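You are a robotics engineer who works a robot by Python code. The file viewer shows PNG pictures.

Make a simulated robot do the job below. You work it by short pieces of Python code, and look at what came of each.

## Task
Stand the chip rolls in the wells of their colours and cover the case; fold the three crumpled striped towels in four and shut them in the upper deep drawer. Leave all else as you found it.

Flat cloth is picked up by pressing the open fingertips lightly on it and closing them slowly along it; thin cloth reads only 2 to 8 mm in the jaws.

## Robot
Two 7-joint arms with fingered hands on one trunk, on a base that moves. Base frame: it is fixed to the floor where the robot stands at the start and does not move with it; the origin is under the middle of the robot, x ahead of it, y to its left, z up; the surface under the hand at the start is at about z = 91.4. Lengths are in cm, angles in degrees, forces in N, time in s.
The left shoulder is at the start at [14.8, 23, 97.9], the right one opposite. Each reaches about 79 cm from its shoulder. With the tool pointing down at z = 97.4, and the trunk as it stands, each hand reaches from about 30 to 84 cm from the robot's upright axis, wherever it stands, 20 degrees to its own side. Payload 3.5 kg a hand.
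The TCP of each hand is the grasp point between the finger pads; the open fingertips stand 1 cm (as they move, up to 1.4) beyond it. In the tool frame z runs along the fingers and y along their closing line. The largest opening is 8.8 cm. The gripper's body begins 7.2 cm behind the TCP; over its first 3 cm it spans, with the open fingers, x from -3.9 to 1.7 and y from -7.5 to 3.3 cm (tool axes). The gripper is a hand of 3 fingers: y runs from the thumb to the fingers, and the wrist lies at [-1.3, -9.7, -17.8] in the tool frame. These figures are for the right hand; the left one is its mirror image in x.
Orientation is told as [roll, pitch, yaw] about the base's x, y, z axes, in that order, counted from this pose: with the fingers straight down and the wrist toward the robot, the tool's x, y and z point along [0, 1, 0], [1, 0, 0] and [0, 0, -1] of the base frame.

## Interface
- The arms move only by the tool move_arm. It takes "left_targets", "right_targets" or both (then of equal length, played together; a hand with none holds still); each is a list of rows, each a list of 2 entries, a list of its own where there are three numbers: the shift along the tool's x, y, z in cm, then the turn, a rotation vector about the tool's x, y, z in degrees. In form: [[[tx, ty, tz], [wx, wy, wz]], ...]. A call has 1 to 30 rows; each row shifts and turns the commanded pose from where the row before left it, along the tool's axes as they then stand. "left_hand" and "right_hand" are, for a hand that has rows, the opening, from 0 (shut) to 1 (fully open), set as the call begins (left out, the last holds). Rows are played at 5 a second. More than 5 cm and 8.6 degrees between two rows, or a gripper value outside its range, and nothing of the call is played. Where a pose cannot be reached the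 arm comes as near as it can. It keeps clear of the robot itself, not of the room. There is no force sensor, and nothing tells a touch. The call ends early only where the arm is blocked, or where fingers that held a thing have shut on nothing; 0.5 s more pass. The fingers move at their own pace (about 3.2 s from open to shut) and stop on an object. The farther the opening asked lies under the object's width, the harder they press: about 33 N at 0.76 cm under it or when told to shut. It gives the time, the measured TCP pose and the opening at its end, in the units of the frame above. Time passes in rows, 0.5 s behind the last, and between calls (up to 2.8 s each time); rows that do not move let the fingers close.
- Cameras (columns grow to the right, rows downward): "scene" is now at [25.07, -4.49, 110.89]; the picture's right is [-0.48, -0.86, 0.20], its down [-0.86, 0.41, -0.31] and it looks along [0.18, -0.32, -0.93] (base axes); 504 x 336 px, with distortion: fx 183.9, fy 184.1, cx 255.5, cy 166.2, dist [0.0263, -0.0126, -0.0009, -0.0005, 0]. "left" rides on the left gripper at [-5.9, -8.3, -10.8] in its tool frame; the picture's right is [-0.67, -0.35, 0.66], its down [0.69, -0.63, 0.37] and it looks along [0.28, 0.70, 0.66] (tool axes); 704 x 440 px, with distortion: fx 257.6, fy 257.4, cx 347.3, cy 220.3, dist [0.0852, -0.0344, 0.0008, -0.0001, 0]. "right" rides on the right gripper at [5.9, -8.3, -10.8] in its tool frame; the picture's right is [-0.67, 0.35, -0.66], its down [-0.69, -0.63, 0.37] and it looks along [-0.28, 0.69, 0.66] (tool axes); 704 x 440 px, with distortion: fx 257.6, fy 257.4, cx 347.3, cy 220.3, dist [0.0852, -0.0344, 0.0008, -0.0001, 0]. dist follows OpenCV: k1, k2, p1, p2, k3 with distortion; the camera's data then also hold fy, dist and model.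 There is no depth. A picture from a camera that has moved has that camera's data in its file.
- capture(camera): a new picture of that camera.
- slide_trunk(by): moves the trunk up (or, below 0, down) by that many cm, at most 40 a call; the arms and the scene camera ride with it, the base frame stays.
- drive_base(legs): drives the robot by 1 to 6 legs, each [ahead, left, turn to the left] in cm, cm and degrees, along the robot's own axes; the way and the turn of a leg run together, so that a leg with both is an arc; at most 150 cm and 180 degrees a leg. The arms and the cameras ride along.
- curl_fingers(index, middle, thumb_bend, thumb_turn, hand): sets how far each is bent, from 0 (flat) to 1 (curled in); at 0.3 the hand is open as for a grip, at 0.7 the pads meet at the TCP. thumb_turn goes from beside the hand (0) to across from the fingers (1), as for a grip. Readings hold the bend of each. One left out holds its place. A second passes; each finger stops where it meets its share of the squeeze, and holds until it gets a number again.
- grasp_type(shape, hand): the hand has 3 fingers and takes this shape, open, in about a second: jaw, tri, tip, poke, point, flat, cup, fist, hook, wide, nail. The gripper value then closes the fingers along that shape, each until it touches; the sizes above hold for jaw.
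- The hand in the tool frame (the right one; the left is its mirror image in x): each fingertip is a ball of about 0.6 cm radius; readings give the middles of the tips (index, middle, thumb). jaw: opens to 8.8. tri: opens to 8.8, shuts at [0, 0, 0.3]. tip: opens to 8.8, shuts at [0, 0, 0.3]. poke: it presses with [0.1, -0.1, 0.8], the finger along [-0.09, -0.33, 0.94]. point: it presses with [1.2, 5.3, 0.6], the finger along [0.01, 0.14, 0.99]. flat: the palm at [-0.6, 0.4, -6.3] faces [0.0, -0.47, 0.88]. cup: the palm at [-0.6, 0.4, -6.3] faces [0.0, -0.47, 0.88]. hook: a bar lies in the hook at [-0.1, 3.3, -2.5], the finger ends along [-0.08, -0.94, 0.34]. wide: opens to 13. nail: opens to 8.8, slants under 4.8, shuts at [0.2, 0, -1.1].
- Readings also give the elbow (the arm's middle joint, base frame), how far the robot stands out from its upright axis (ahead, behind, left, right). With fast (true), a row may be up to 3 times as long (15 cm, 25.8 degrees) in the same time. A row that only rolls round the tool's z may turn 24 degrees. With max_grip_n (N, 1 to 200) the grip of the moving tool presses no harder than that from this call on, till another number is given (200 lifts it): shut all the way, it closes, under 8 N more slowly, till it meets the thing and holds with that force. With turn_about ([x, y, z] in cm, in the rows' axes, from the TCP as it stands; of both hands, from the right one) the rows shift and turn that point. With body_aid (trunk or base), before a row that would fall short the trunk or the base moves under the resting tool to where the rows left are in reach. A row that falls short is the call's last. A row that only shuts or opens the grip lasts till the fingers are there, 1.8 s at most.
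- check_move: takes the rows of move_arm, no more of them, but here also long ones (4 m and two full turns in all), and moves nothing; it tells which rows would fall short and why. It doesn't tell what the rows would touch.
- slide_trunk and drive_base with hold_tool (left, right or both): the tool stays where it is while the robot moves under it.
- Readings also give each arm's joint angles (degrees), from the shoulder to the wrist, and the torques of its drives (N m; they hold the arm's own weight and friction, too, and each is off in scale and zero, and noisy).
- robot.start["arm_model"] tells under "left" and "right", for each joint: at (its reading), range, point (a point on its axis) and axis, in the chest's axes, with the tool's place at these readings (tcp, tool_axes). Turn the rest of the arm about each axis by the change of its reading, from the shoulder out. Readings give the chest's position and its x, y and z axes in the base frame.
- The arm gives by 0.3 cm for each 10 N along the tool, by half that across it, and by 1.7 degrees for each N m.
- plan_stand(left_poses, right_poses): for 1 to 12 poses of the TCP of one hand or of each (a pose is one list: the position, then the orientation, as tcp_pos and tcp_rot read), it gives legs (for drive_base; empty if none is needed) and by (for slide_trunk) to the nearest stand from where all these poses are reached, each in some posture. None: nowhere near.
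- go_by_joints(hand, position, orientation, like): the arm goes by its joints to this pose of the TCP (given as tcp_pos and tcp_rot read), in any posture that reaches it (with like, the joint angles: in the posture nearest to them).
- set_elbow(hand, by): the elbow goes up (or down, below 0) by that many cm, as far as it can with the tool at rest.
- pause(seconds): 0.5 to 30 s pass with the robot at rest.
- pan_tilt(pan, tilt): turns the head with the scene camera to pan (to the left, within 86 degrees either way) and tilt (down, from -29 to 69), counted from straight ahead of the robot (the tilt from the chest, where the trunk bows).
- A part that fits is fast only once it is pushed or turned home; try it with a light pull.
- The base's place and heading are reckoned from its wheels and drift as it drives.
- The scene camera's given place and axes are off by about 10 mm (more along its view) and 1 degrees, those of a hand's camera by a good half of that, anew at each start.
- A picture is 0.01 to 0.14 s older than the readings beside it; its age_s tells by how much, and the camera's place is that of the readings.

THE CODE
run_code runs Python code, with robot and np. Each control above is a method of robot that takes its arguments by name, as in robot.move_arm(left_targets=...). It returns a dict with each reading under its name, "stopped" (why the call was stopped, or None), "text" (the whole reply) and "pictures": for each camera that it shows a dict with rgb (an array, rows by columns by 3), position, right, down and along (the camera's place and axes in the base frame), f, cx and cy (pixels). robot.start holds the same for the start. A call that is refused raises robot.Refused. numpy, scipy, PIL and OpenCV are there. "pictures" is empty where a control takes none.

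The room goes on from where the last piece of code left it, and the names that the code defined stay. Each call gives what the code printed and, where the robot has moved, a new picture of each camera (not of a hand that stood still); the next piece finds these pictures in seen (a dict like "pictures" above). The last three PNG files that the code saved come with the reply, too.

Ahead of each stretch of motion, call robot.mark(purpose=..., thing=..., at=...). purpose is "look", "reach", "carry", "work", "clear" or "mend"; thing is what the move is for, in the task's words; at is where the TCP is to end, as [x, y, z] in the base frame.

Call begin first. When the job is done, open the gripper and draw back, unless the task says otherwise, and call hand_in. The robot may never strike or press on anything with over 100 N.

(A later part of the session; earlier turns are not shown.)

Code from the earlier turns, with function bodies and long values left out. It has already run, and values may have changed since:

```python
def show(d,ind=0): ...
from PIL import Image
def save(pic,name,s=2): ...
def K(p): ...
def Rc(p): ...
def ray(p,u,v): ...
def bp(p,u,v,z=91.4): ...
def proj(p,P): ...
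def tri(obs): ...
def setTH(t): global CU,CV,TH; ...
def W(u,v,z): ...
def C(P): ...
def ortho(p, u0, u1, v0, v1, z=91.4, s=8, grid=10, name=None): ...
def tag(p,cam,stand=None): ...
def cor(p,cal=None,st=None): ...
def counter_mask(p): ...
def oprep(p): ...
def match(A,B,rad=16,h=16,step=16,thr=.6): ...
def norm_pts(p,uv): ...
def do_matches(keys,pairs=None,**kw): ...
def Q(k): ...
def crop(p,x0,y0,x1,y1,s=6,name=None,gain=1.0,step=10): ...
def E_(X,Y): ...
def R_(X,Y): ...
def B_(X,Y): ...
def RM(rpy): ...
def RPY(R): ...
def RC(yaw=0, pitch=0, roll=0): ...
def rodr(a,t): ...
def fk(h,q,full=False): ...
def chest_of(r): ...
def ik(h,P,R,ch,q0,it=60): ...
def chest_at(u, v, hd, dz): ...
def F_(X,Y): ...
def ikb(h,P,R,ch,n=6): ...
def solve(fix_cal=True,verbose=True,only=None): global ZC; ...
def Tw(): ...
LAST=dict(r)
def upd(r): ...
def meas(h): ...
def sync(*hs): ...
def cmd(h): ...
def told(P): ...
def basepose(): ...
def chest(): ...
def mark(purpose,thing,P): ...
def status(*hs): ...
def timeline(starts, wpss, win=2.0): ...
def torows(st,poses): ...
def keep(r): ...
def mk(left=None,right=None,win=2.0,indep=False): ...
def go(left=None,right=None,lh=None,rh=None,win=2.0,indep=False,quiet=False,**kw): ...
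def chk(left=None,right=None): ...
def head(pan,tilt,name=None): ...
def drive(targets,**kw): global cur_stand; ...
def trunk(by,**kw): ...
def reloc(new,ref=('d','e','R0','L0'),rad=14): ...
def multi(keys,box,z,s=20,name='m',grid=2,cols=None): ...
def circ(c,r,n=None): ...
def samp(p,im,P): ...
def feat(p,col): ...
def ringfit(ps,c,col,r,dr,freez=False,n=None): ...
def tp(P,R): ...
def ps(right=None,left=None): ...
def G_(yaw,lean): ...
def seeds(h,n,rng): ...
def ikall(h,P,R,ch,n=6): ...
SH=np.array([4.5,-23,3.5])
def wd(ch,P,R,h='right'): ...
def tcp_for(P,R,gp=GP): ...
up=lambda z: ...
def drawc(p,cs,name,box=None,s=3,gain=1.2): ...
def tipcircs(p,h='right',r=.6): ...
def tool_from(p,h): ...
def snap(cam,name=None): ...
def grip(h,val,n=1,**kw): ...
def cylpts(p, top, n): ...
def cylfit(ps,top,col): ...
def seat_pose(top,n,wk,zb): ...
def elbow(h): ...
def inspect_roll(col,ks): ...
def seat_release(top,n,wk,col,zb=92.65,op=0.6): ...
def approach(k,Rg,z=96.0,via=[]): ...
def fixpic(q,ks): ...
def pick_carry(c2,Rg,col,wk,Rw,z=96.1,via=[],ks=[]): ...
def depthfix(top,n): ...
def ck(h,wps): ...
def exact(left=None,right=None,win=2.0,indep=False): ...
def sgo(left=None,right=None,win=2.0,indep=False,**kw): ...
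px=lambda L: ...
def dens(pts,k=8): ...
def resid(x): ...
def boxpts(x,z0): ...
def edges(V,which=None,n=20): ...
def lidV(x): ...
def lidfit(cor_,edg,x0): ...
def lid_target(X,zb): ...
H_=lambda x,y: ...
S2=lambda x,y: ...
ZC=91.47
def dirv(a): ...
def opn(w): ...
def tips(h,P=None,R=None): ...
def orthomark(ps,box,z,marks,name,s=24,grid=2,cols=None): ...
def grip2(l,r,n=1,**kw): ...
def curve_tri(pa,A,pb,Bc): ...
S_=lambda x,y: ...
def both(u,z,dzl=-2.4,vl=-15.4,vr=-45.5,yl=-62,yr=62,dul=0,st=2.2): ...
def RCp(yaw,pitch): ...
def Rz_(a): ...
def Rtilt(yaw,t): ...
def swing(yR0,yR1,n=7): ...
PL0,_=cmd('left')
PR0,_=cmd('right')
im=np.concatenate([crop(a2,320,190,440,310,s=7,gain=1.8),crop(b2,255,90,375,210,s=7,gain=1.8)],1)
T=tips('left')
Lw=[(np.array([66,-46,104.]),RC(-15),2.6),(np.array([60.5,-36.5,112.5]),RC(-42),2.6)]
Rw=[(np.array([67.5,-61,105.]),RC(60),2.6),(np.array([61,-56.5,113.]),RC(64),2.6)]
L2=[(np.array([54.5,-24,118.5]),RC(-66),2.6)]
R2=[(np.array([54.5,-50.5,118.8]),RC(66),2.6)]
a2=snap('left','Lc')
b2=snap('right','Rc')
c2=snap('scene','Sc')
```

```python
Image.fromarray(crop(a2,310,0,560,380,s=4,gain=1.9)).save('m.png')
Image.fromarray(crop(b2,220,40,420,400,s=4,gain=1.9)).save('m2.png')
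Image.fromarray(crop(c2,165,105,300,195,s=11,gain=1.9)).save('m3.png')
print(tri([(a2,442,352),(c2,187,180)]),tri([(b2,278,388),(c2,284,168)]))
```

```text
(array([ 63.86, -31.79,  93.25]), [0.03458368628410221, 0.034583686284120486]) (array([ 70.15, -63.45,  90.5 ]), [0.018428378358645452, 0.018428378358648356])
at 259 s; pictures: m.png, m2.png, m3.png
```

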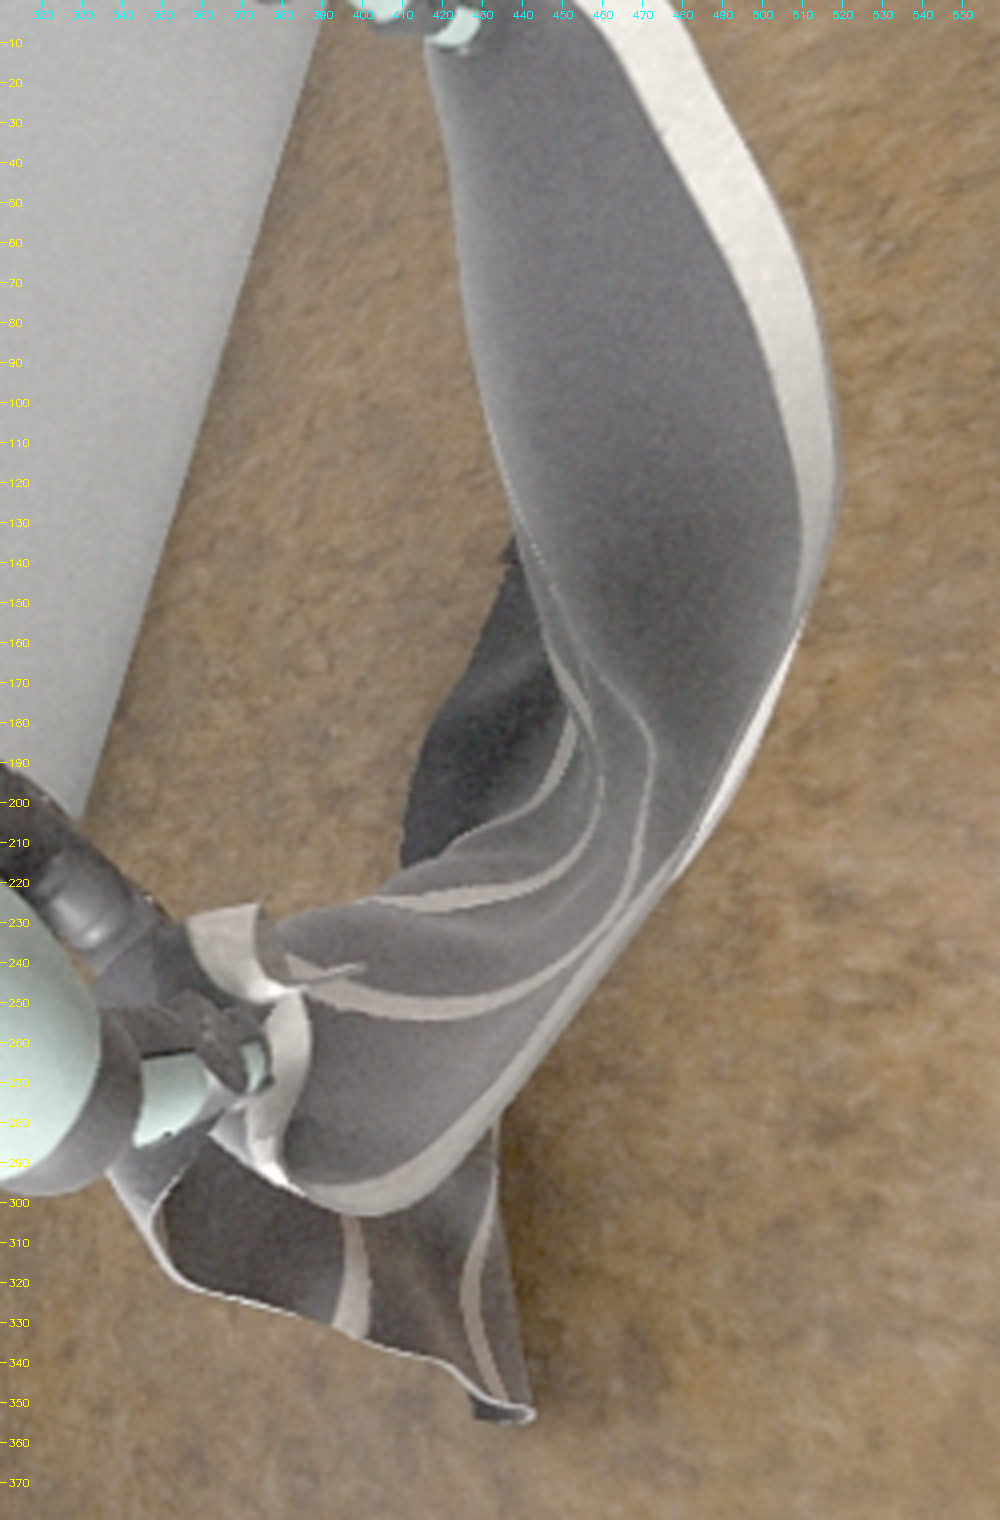

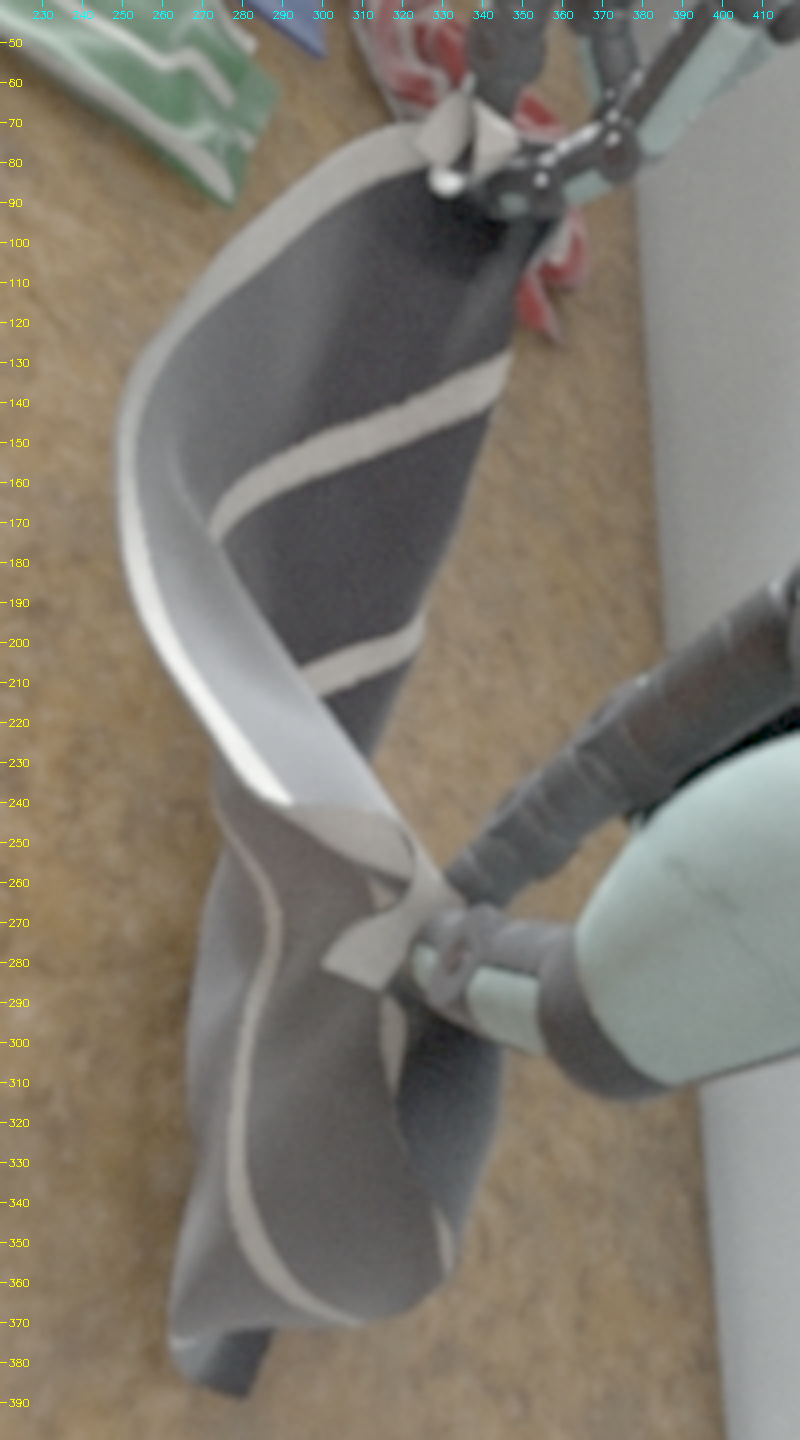

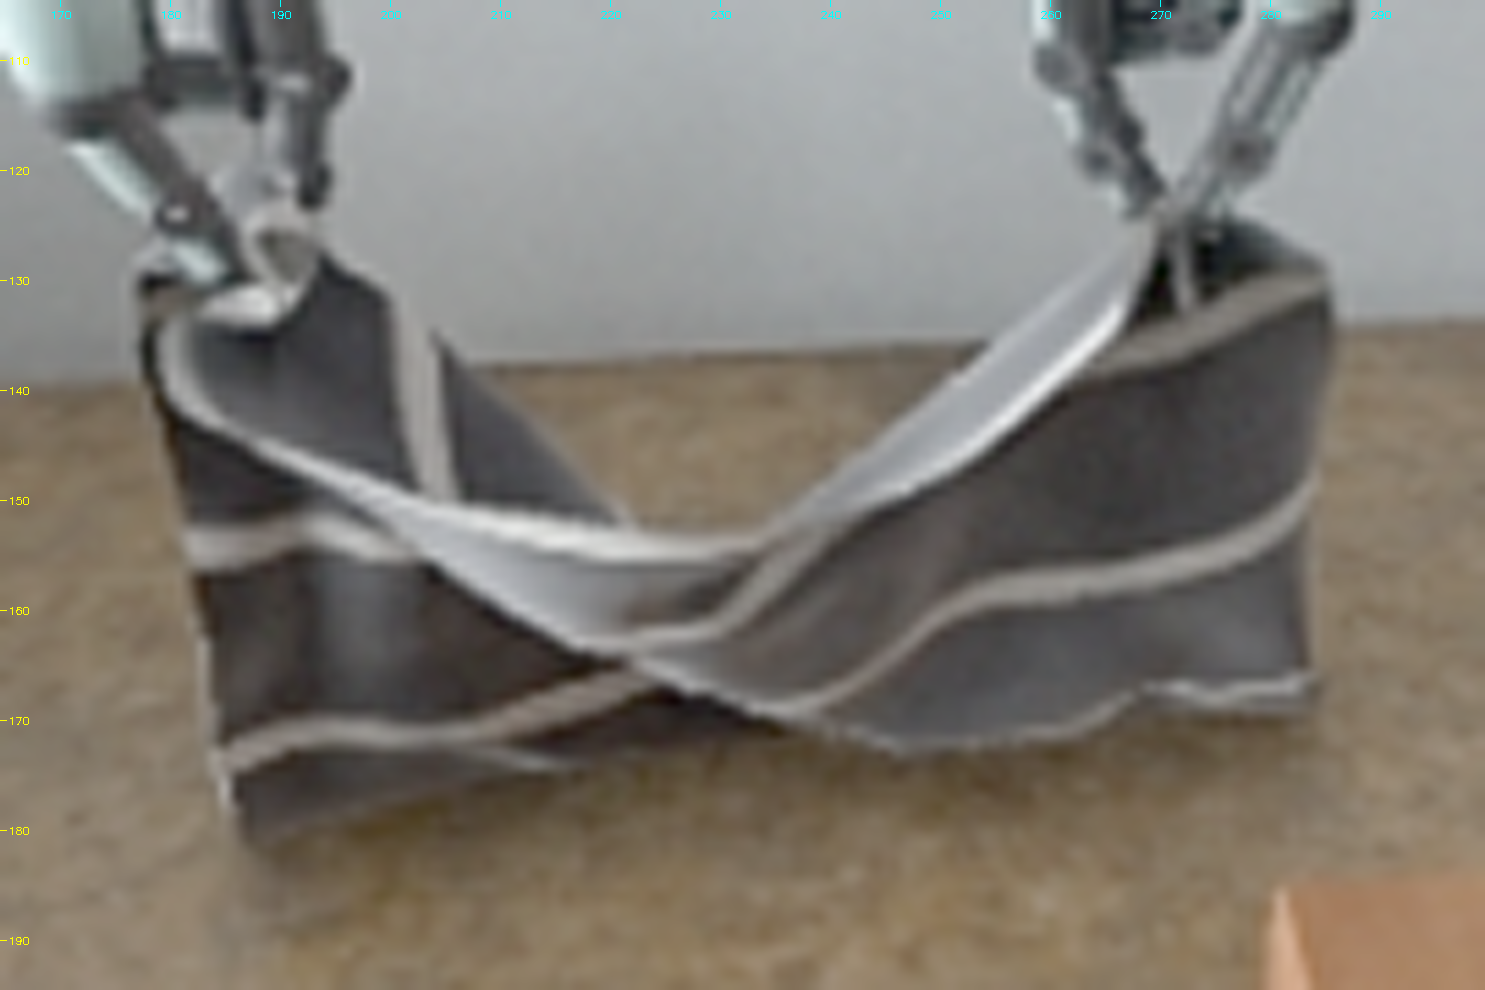

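```python
L2=[(np.array([54.5,-23.7,118.5]),RC(-66),2.4)];R2=[(np.array([54.5,-51,118.8]),RC(66),2.4)]
sgo(left=L2,right=R2)
a2=snap('left','Lc');b2=snap('right','Rc');c2=snap('scene','Sc')
print(LAST['left_fingertips'],LAST['right_fingertips'])
Image.fromarray(crop(c2,90,50,320,240,s=6,gain=1.6)).save('m2.png')
```

```text
left P [ 54.54 -23.72 118.43] rpy [ -0.    -0.3  -65.89] w 0.8 cmd-meas [-0.04  0.02  0.07] q [ 100   77  -54   84  153 -102    4]
right P [ 54.38 -50.94 118.73] rpy [ 0.1   0.2  66.11] w 0.69 cmd-meas [ 0.12 -0.06  0.07] q [107  49 -52  84 134 -96  28]
[[0.01, 1.24, 0.25], [0.7, -0.23, -4.85], [-0.1, 0.01, 0.15]] [[0.23, 0.7, 0.15], [-0.67, -0.23, -4.87], [0.04, -0.61, 0.1]]
at 262 s; pictures: scene, right, left, m2.png
```

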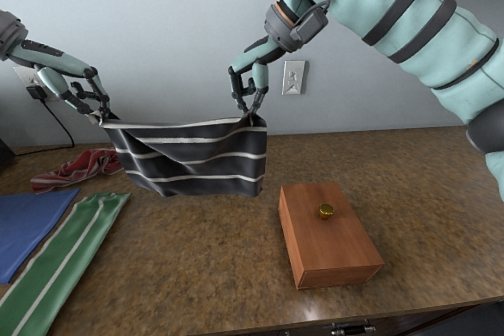

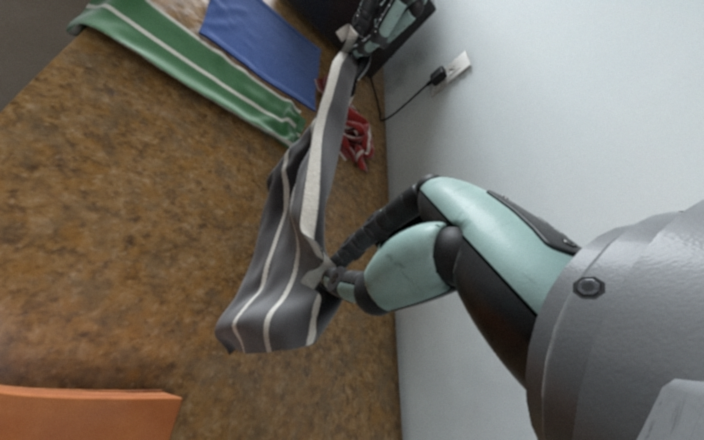

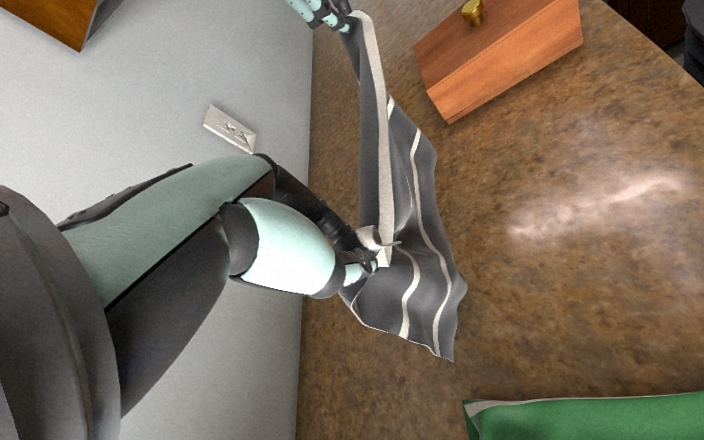

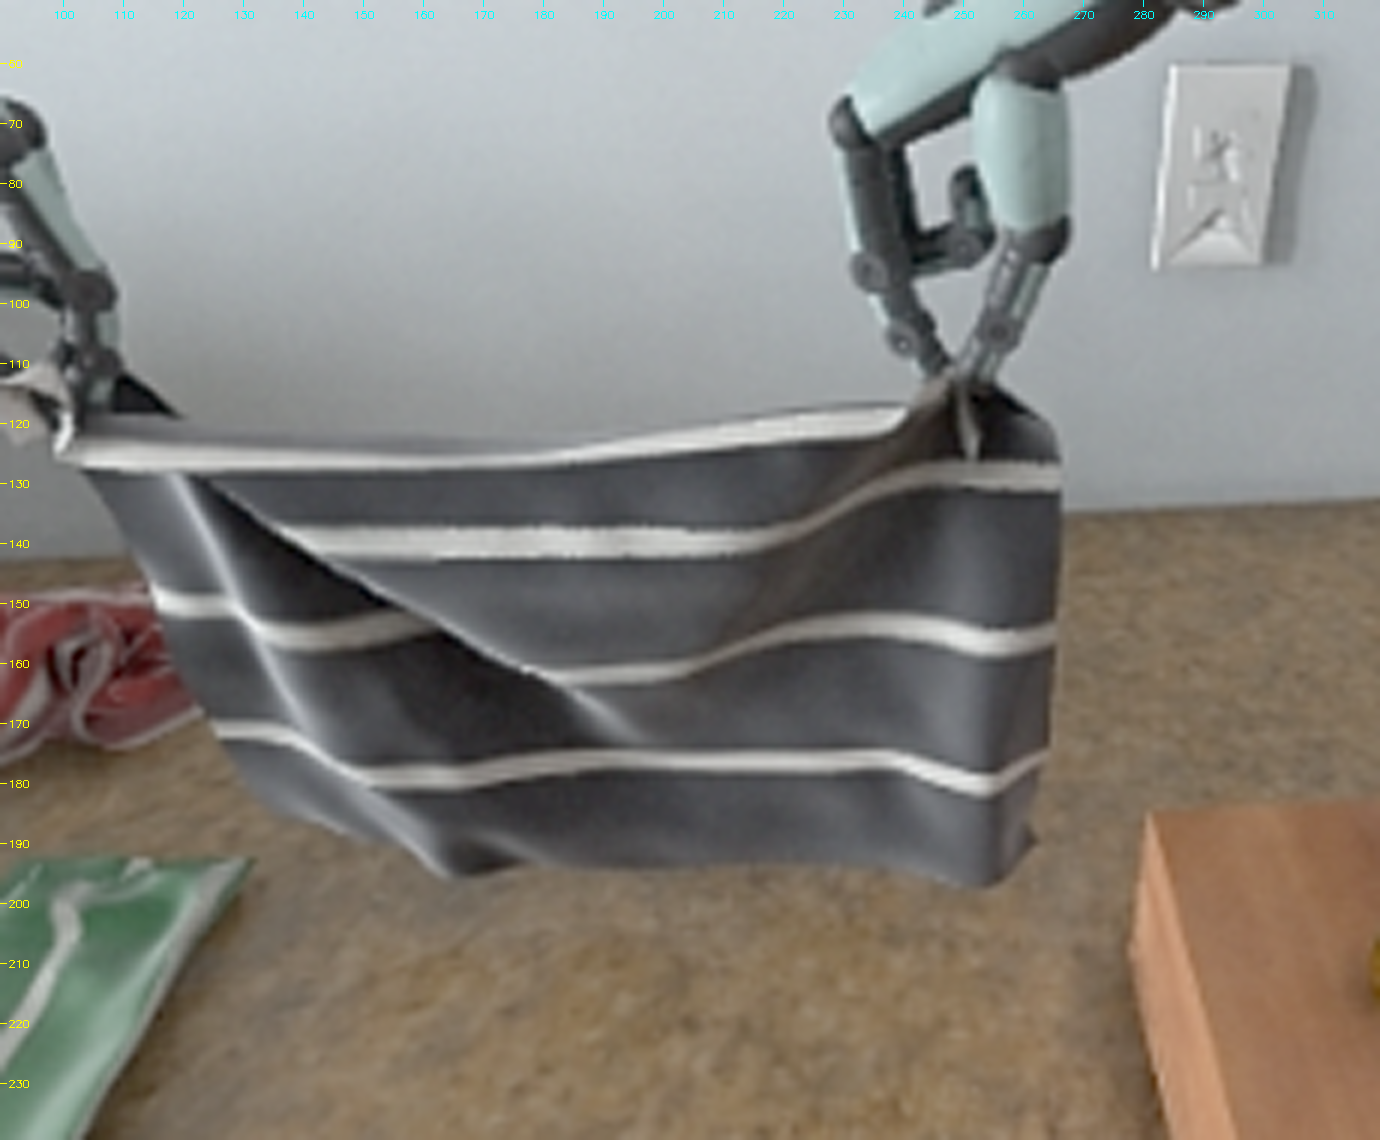

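```python
Image.fromarray(crop(a2,320,0,500,380,s=4,gain=1.6)).save('m.png')
Image.fromarray(crop(b2,200,20,380,370,s=4,gain=1.6)).save('m2.png')
print(tri([(a2,453.5,361),(c2,133,183)]),tri([(b2,229,353),(c2,262,189)]),tri([(a2,467,289),(c2,166,196)]),tri([(b2,215,336),(c2,254,197),(a2,437,156)]))
```

```text
(array([ 59.04, -19.89,  97.78]), [0.036136532063080096, 0.03613653206305532]) (array([ 57.8 , -54.2 ,  93.63]), [0.041472283708648076, 0.041472283708623665]) (array([ 56.72, -27.78,  94.26]), [0.15405565147185765, 0.15405565147186276]) (array([ 56.03, -52.04,  92.11]), [0.3893940516674055, 0.3955211650324083, 0.25917766880608106])
at 262 s; pictures: m.png, m2.png
```

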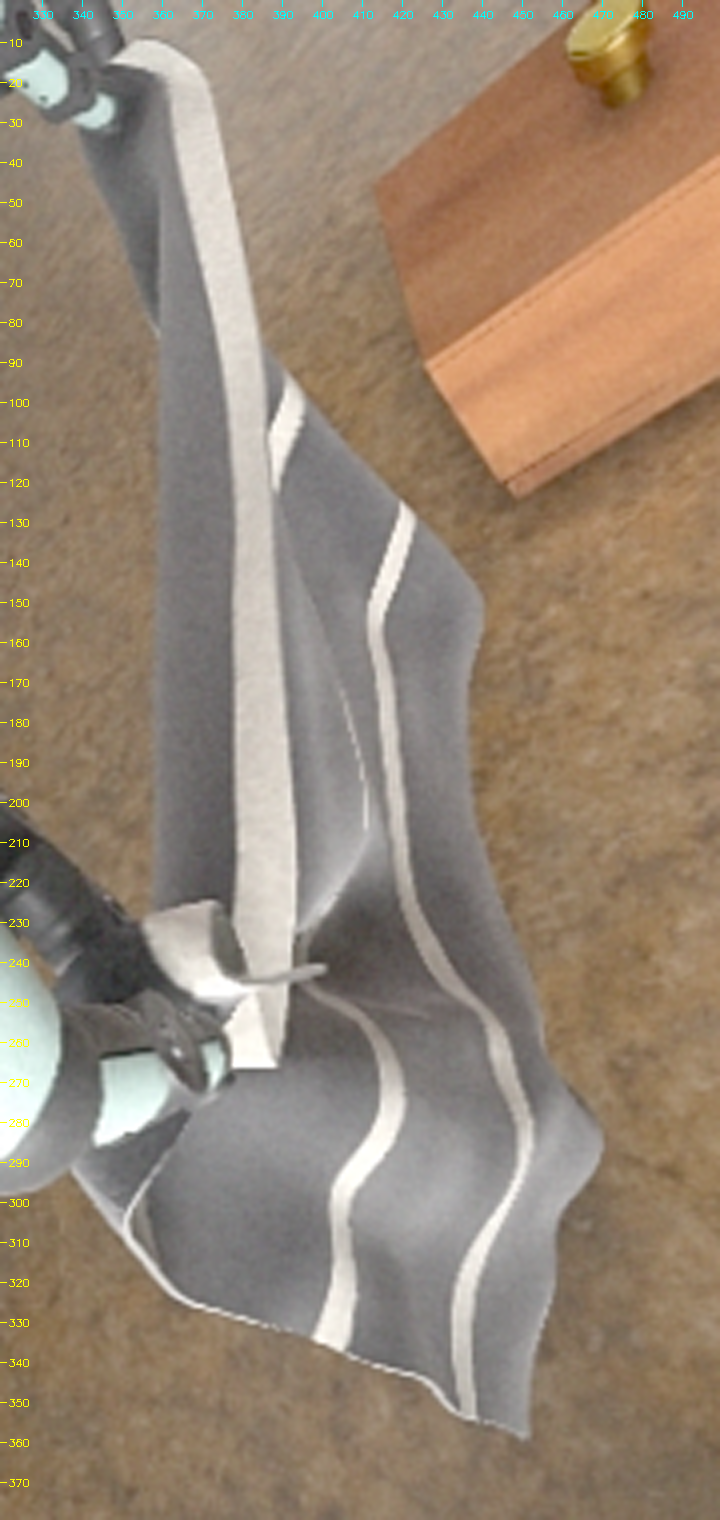

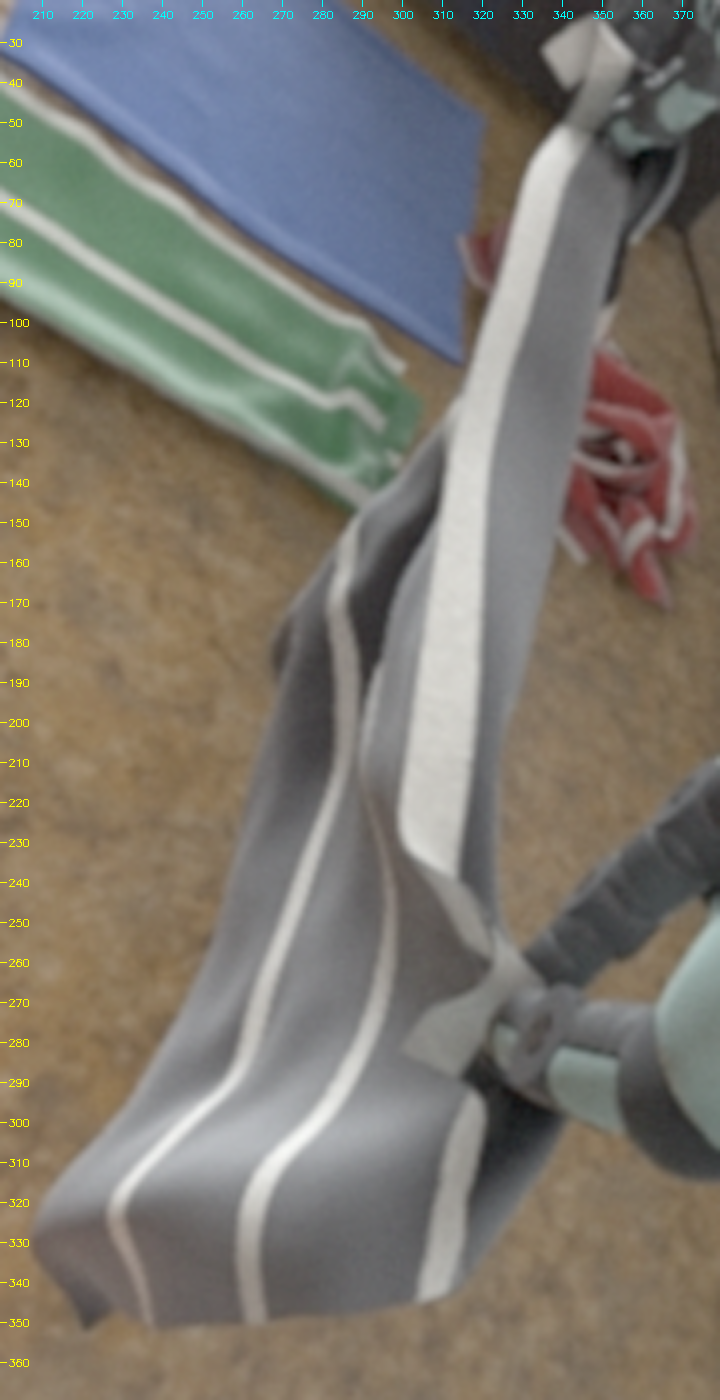

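```python
for o in [[(a2,437,354),(c2,125.3,171.5)],[(a2,403,336),(c2,114.5,150)],[(a2,451,360),(c2,134,184)],[(b2,237,351),(c2,264,175.5)],[(b2,263,350),(c2,265.5,155)],[(b2,308,345),(c2,266,128.5)],[(b2,221,352),(c2,262,189)]]:
    X,e=tri(o);print(X,np.round(e,2))
```

```text
[ 58.54 -20.26 102.37] [0.17 0.17]
[ 57.97 -21.2  109.16] [0.21 0.21]
[ 59.35 -19.93  97.27] [0.19 0.19]
[ 56.25 -54.38 100.31] [0. 0.]
[ 55.93 -54.54 107.05] [0.04 0.04]
[ 55.96 -54.46 113.87] [0.08 0.08]
[ 56.43 -54.13  95.05] [0.15 0.15]
at 262 s; pictures: none, as the robot has not moved
```

```python
u0=59;vl,vr=-22.6,-52.2
mark('work','dark striped towel, first fold',np.array([u0+1.5,vr,93]))
Lw=[(np.array([u0-2.6,vl,113.7]),RC(-66),1.6),(np.array([u0+5.6,vl,107.3]),RC(-66),2.0),(np.array([u0+14,vl,102.5]),RC(-66),2.0)]
Rw=[(np.array([u0-2.0,vr,115.6]),RC(66),1.6),(np.array([u0+6,vr,109]),RC(66),2.0),(np.array([u0+14,vr,103.6]),RC(66),2.0)]
sgo(left=Lw,right=Rw)
a2=snap('left','Lc');b2=snap('right','Rc');c2=snap('scene','Sc')
print(LAST['left_fingertips'],LAST['right_fingertips'])
multi(['Lc','Rc','Sc'],(50,80,-60,-14),ZC+0.2,s=12,name='m')
Image.fromarray(crop(c2,90,90,320,230,s=6,gain=1.6)).save('m2.png')
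```

```text
left hand would fall short: row 15, 16 (row 15: the arm is stretched; short by 1.6 cm and 0.0 degrees; the last pose is in reach with the trunk moved by -10.0 cm; with body_aid the robot looks for a place from which the rows are in reach)
right hand would fall short: row 15, 16 (row 15: the arm is stretched; short by 1.3 cm and 0.0 degrees; the last pose is in reach with the trunk moved by -10.0 cm; with body_aid the robot looks for a place from which the rows are in reach)
Traceback (most recent call last):
  File "code101", line 5, in <module>
    sgo(left=Lw,right=Rw)
    ~~~^^^^^^^^^^^^^^^^^^
  File "code48", line 9, in sgo
    if not exact(left,right,win,indep): raise RuntimeError('dry run fell short; nothing played')
                                        ^^^^^^^^^^^^^^^^^^^^^^^^^^^^^^^^^^^^^^^^^^^^^^^^^^^^^^^^
RuntimeError: dry run fell short; nothing played
at 263 s; pictures: scene
```

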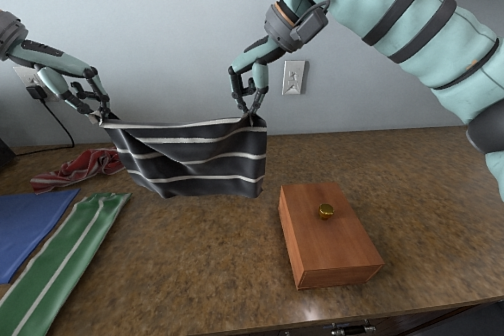

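```python
print(chest()[0],SH)
Lw=[(np.array([u0-2.6,vl,113.7]),RC(-66),1.6),(np.array([u0+5.6,vl,107.3]),RCp(-66,-7),2.0),(np.array([u0+14,vl,102.5]),RCp(-66,-15),2.0)]
Rw=[(np.array([u0-2.0,vr,115.6]),RC(66),1.6),(np.array([u0+6,vr,109]),RCp(66,-7),2.0),(np.array([u0+14,vr,103.6]),RCp(66,-15),2.0)]
print(Lw[-1][1][:,2],wd(chest(),*Lw[-1][:2],'left'),wd(chest(),*Rw[-1][:2],'right'))
print(exact(Lw,Rw))
a2=snap('left','Lc');b2=snap('right','Rc');c2=snap('scene','Sc')
Image.fromarray(crop(c2,90,90,320,230,s=6,gain=1.6)).save('m2.png')
```

```text
[  5.06 -48.02 112.6 ] [  4.5 -23.    3.5]
[ 0.26  0.   -0.97] 56.98717733188285 56.64485659061323
True
at 265 s; pictures: scene, m2.png
```

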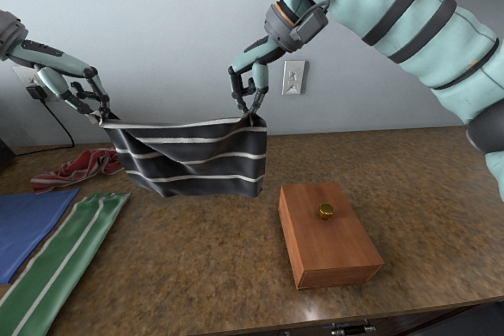

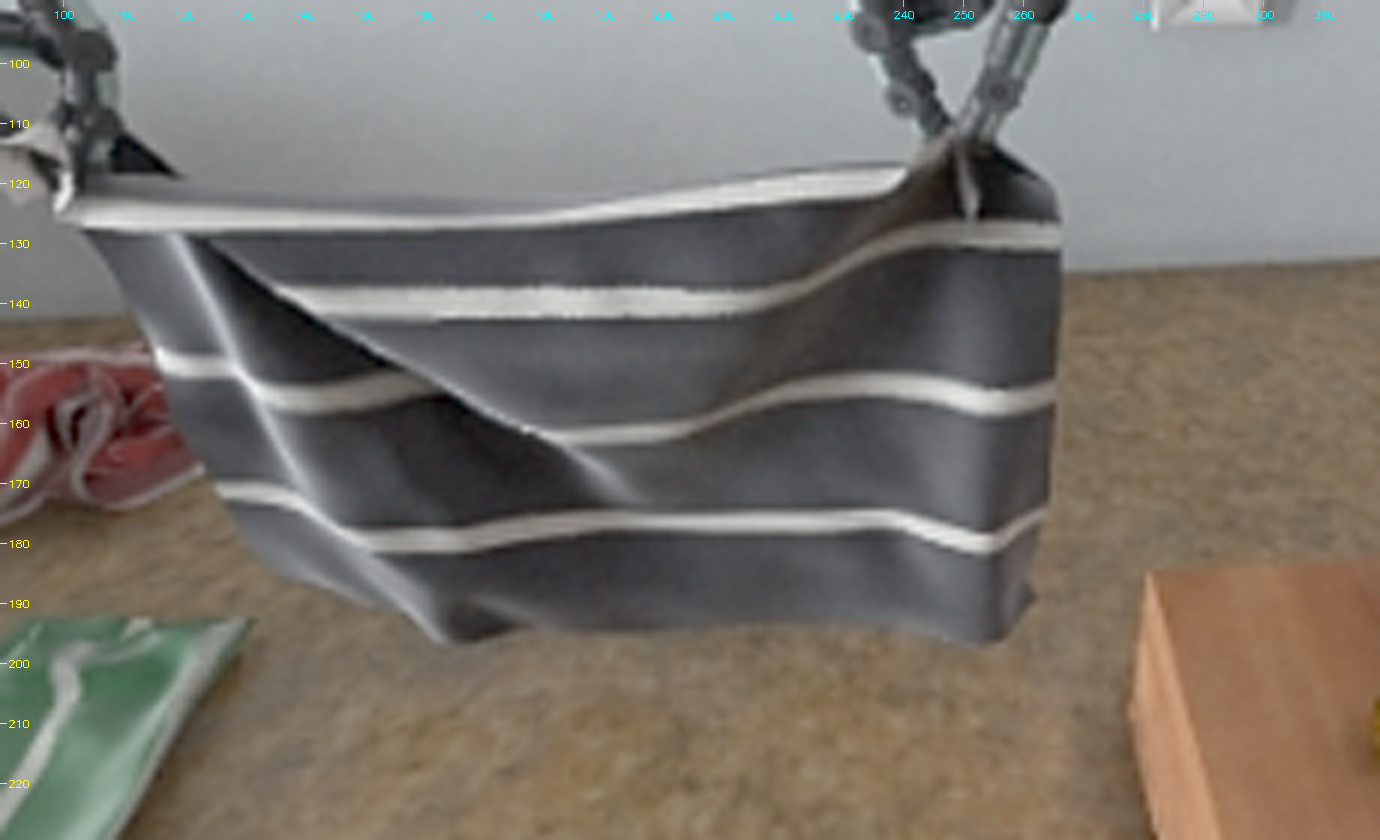

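```python
go(left=Lw,right=Rw)
a2=snap('left','Lc');b2=snap('right','Rc');c2=snap('scene','Sc')
print(LAST['left_fingertips'],LAST['right_fingertips'])
multi(['Lc','Rc','Sc'],(50,80,-60,-14),ZC+0.2,s=12,name='m')
Image.fromarray(crop(c2,90,90,320,230,s=6,gain=1.6)).save('m2.png')
```

```text
left P [ 73.11 -22.74 102.45] rpy [ 13.6   -6.2  -66.89] w 0.72 cmd-meas [-0.11  0.14  0.05] q [ 86  52 -50  48 128 -80 -38]
right P [ 72.89 -52.16 103.44] rpy [-13.5   -5.7   67.01] w 0.72 cmd-meas [ 0.11 -0.04  0.16] q [ 93  30 -48  50 106 -74 -17]
[[-0.04, 1.43, 0.28], [0.7, -0.23, -4.85], [-0.06, 0.0, 0.1]] [[0.19, 0.69, 0.26], [-0.67, -0.23, -4.87], [0.04, -0.61, 0.1]]
at 269 s; pictures: scene, right, left, m.png, m2.png
```

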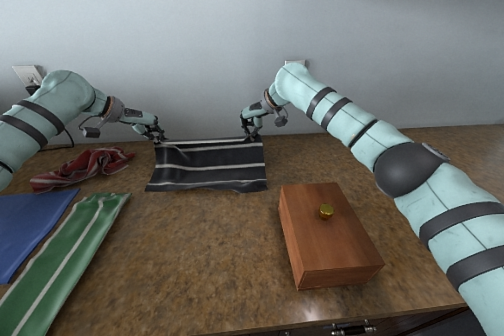

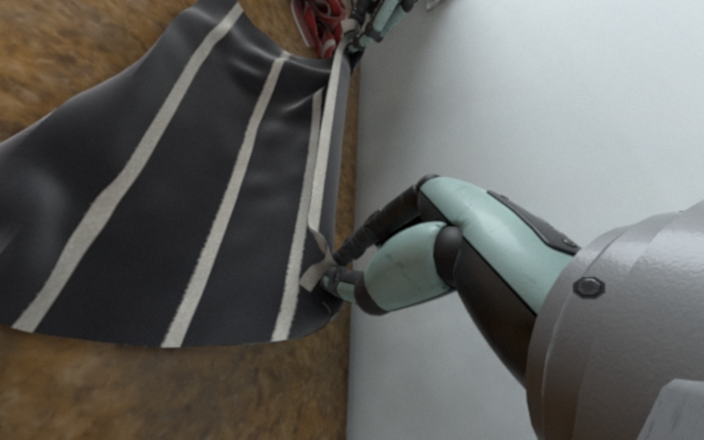

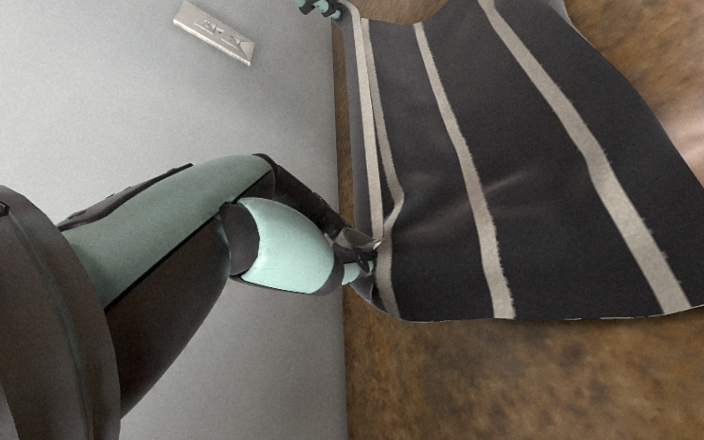

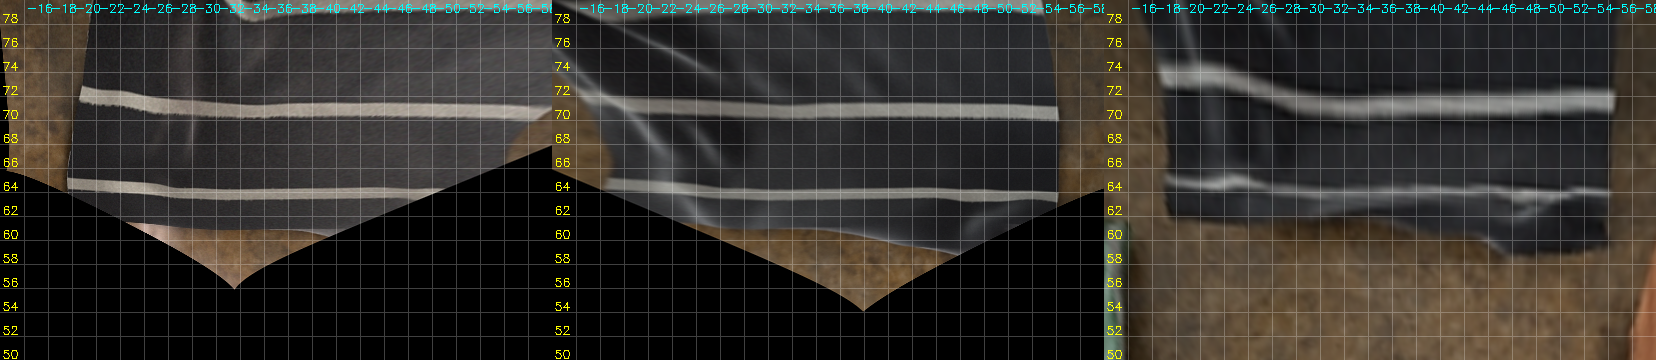

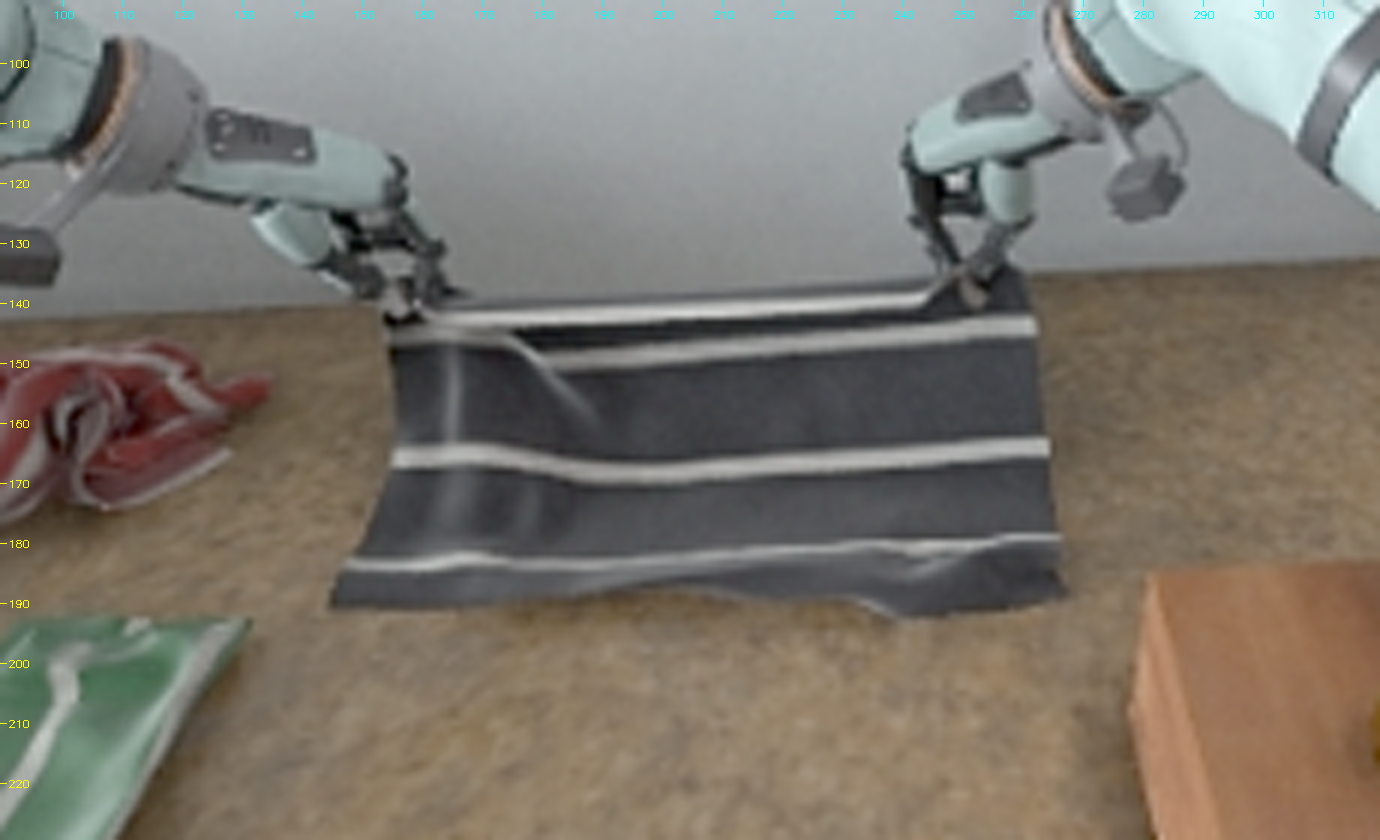

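```python
im=np.concatenate([crop(a2,310,190,430,330,s=6,gain=1.8),crop(b2,270,200,390,340,s=6,gain=1.8)],1);Image.fromarray(im).save('m.png')
im=np.concatenate([crop(a2,290,0,390,80,s=7,gain=1.8),crop(b2,300,0,400,80,s=7,gain=1.8)],1);Image.fromarray(im).save('m2.png')
Image.fromarray(crop(c2,135,120,185,165,s=20,gain=1.6)).save('m3.png')
```

```text
at 269 s; pictures: m.png, m2.png, m3.png
```

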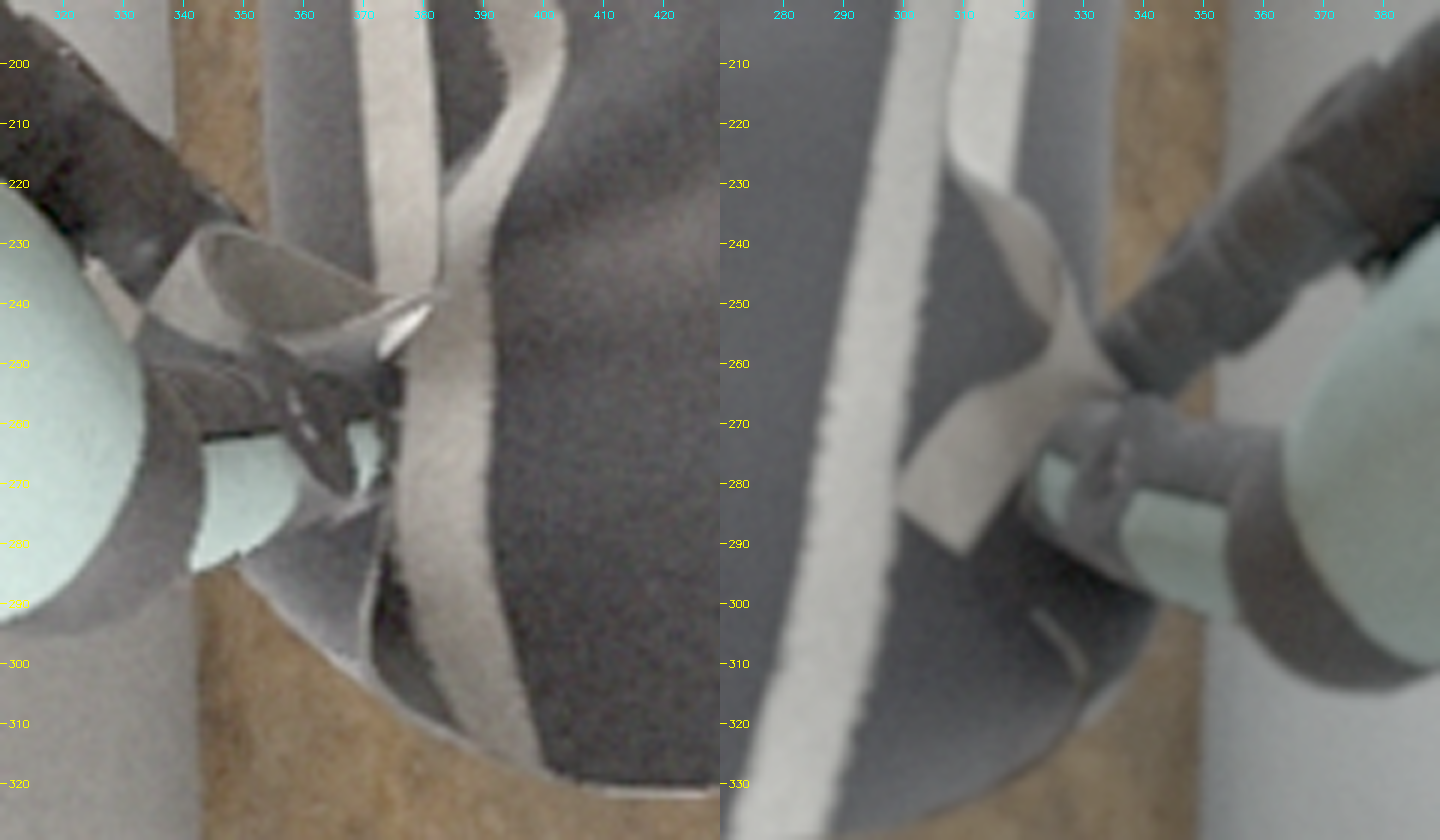

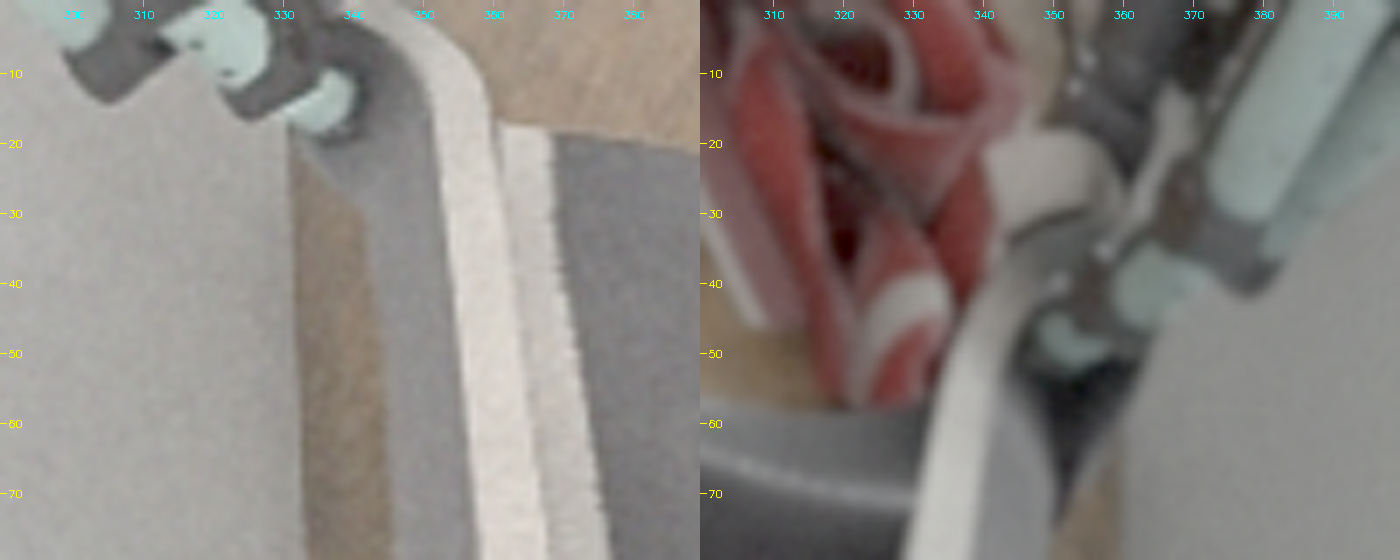

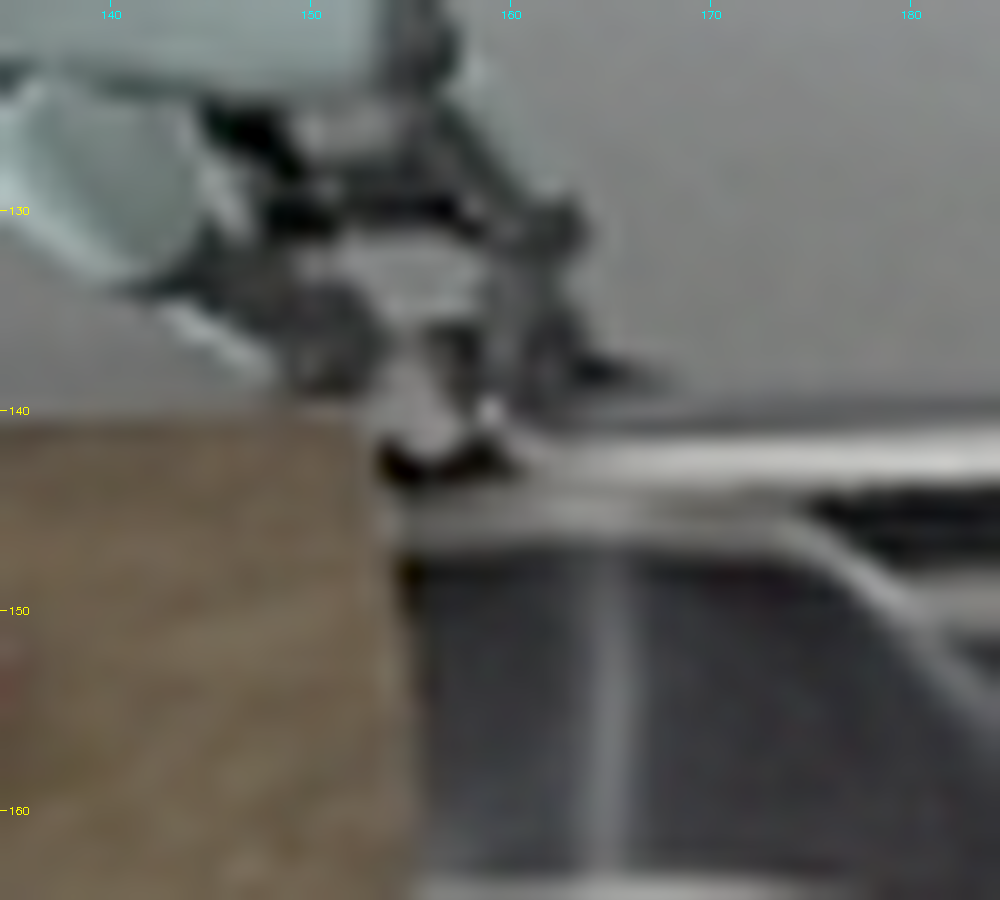

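```python
vl,vr=-22.9,-52.1
mark('mend','dark striped towel, rolled-under hem',np.array([73,vr,103.6]))
def both(seq,dz=-2.0):
    return ([(np.array([u,vl,z+dz*k]),RCp(-66,p),s) for u,z,p,s,k in seq],[(np.array([u,vr,z]),RCp(66,p),s) for u,z,p,s,k in seq])
Lw,Rw=both([(63,114.5,-6,2.8,1),(55,119.6,0,2.4,1),(51.5,119.4,0,1.2,1)])
L2,R2=both([(53.5,117.8,0,1.2,1),(60,115,0,1.6,1),(65,112,-5,1.8,1),(69.5,107.8,-10,1.8,.8),(73,103.6,-15,1.8,.55)])
sgo(left=Lw,right=Rw)
c2=snap('scene','Sc');Image.fromarray(crop(c2,60,70,320,230,s=5,gain=1.6)).save('m3.png')
sgo(left=L2,right=R2)
a2=snap('left','Lc');b2=snap('right','Rc');c2=snap('scene','Sc')
print(LAST['left_fingertips'],LAST['right_fingertips'])
multi(['Lc','Rc','Sc'],(50,80,-60,-14),ZC+0.2,s=12,name='m')
Image.fromarray(crop(c2,90,90,320,230,s=6,gain=1.6)).save('m2.png')
```

```text
left P [ 51.55 -22.93 117.32] rpy [ -0.1   -0.2  -66.09] w 0.7 cmd-meas [-0.05  0.03  0.08] q [ 96  83 -52  93 154 -99   4]
right P [ 51.4  -52.03 119.27] rpy [ 0.    0.   66.01] w 0.72 cmd-meas [ 0.1  -0.07  0.13] q [106  53 -51  92 135 -96  32]
left P [ 73.16 -22.98 102.47] rpy [ 13.9   -6.1  -67.09] w 0.7 cmd-meas [-0.16  0.08  0.03] q [ 86  52 -50  48 128 -79 -38]
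right P [ 72.89 -52.12 103.48] rpy [-13.9   -5.7   66.91] w 0.72 cmd-meas [0.11 0.02 0.12] q [ 92  30 -48  50 105 -74 -16]
[[-0.01, 1.33, 0.25], [0.7, -0.23, -4.85], [-0.06, 0.0, 0.1]] [[0.08, 0.57, 0.22], [-0.67, -0.23, -4.87], [0.04, -0.61, 0.1]]
at 278 s; pictures: scene, m3.png, m.png, m2.png
```

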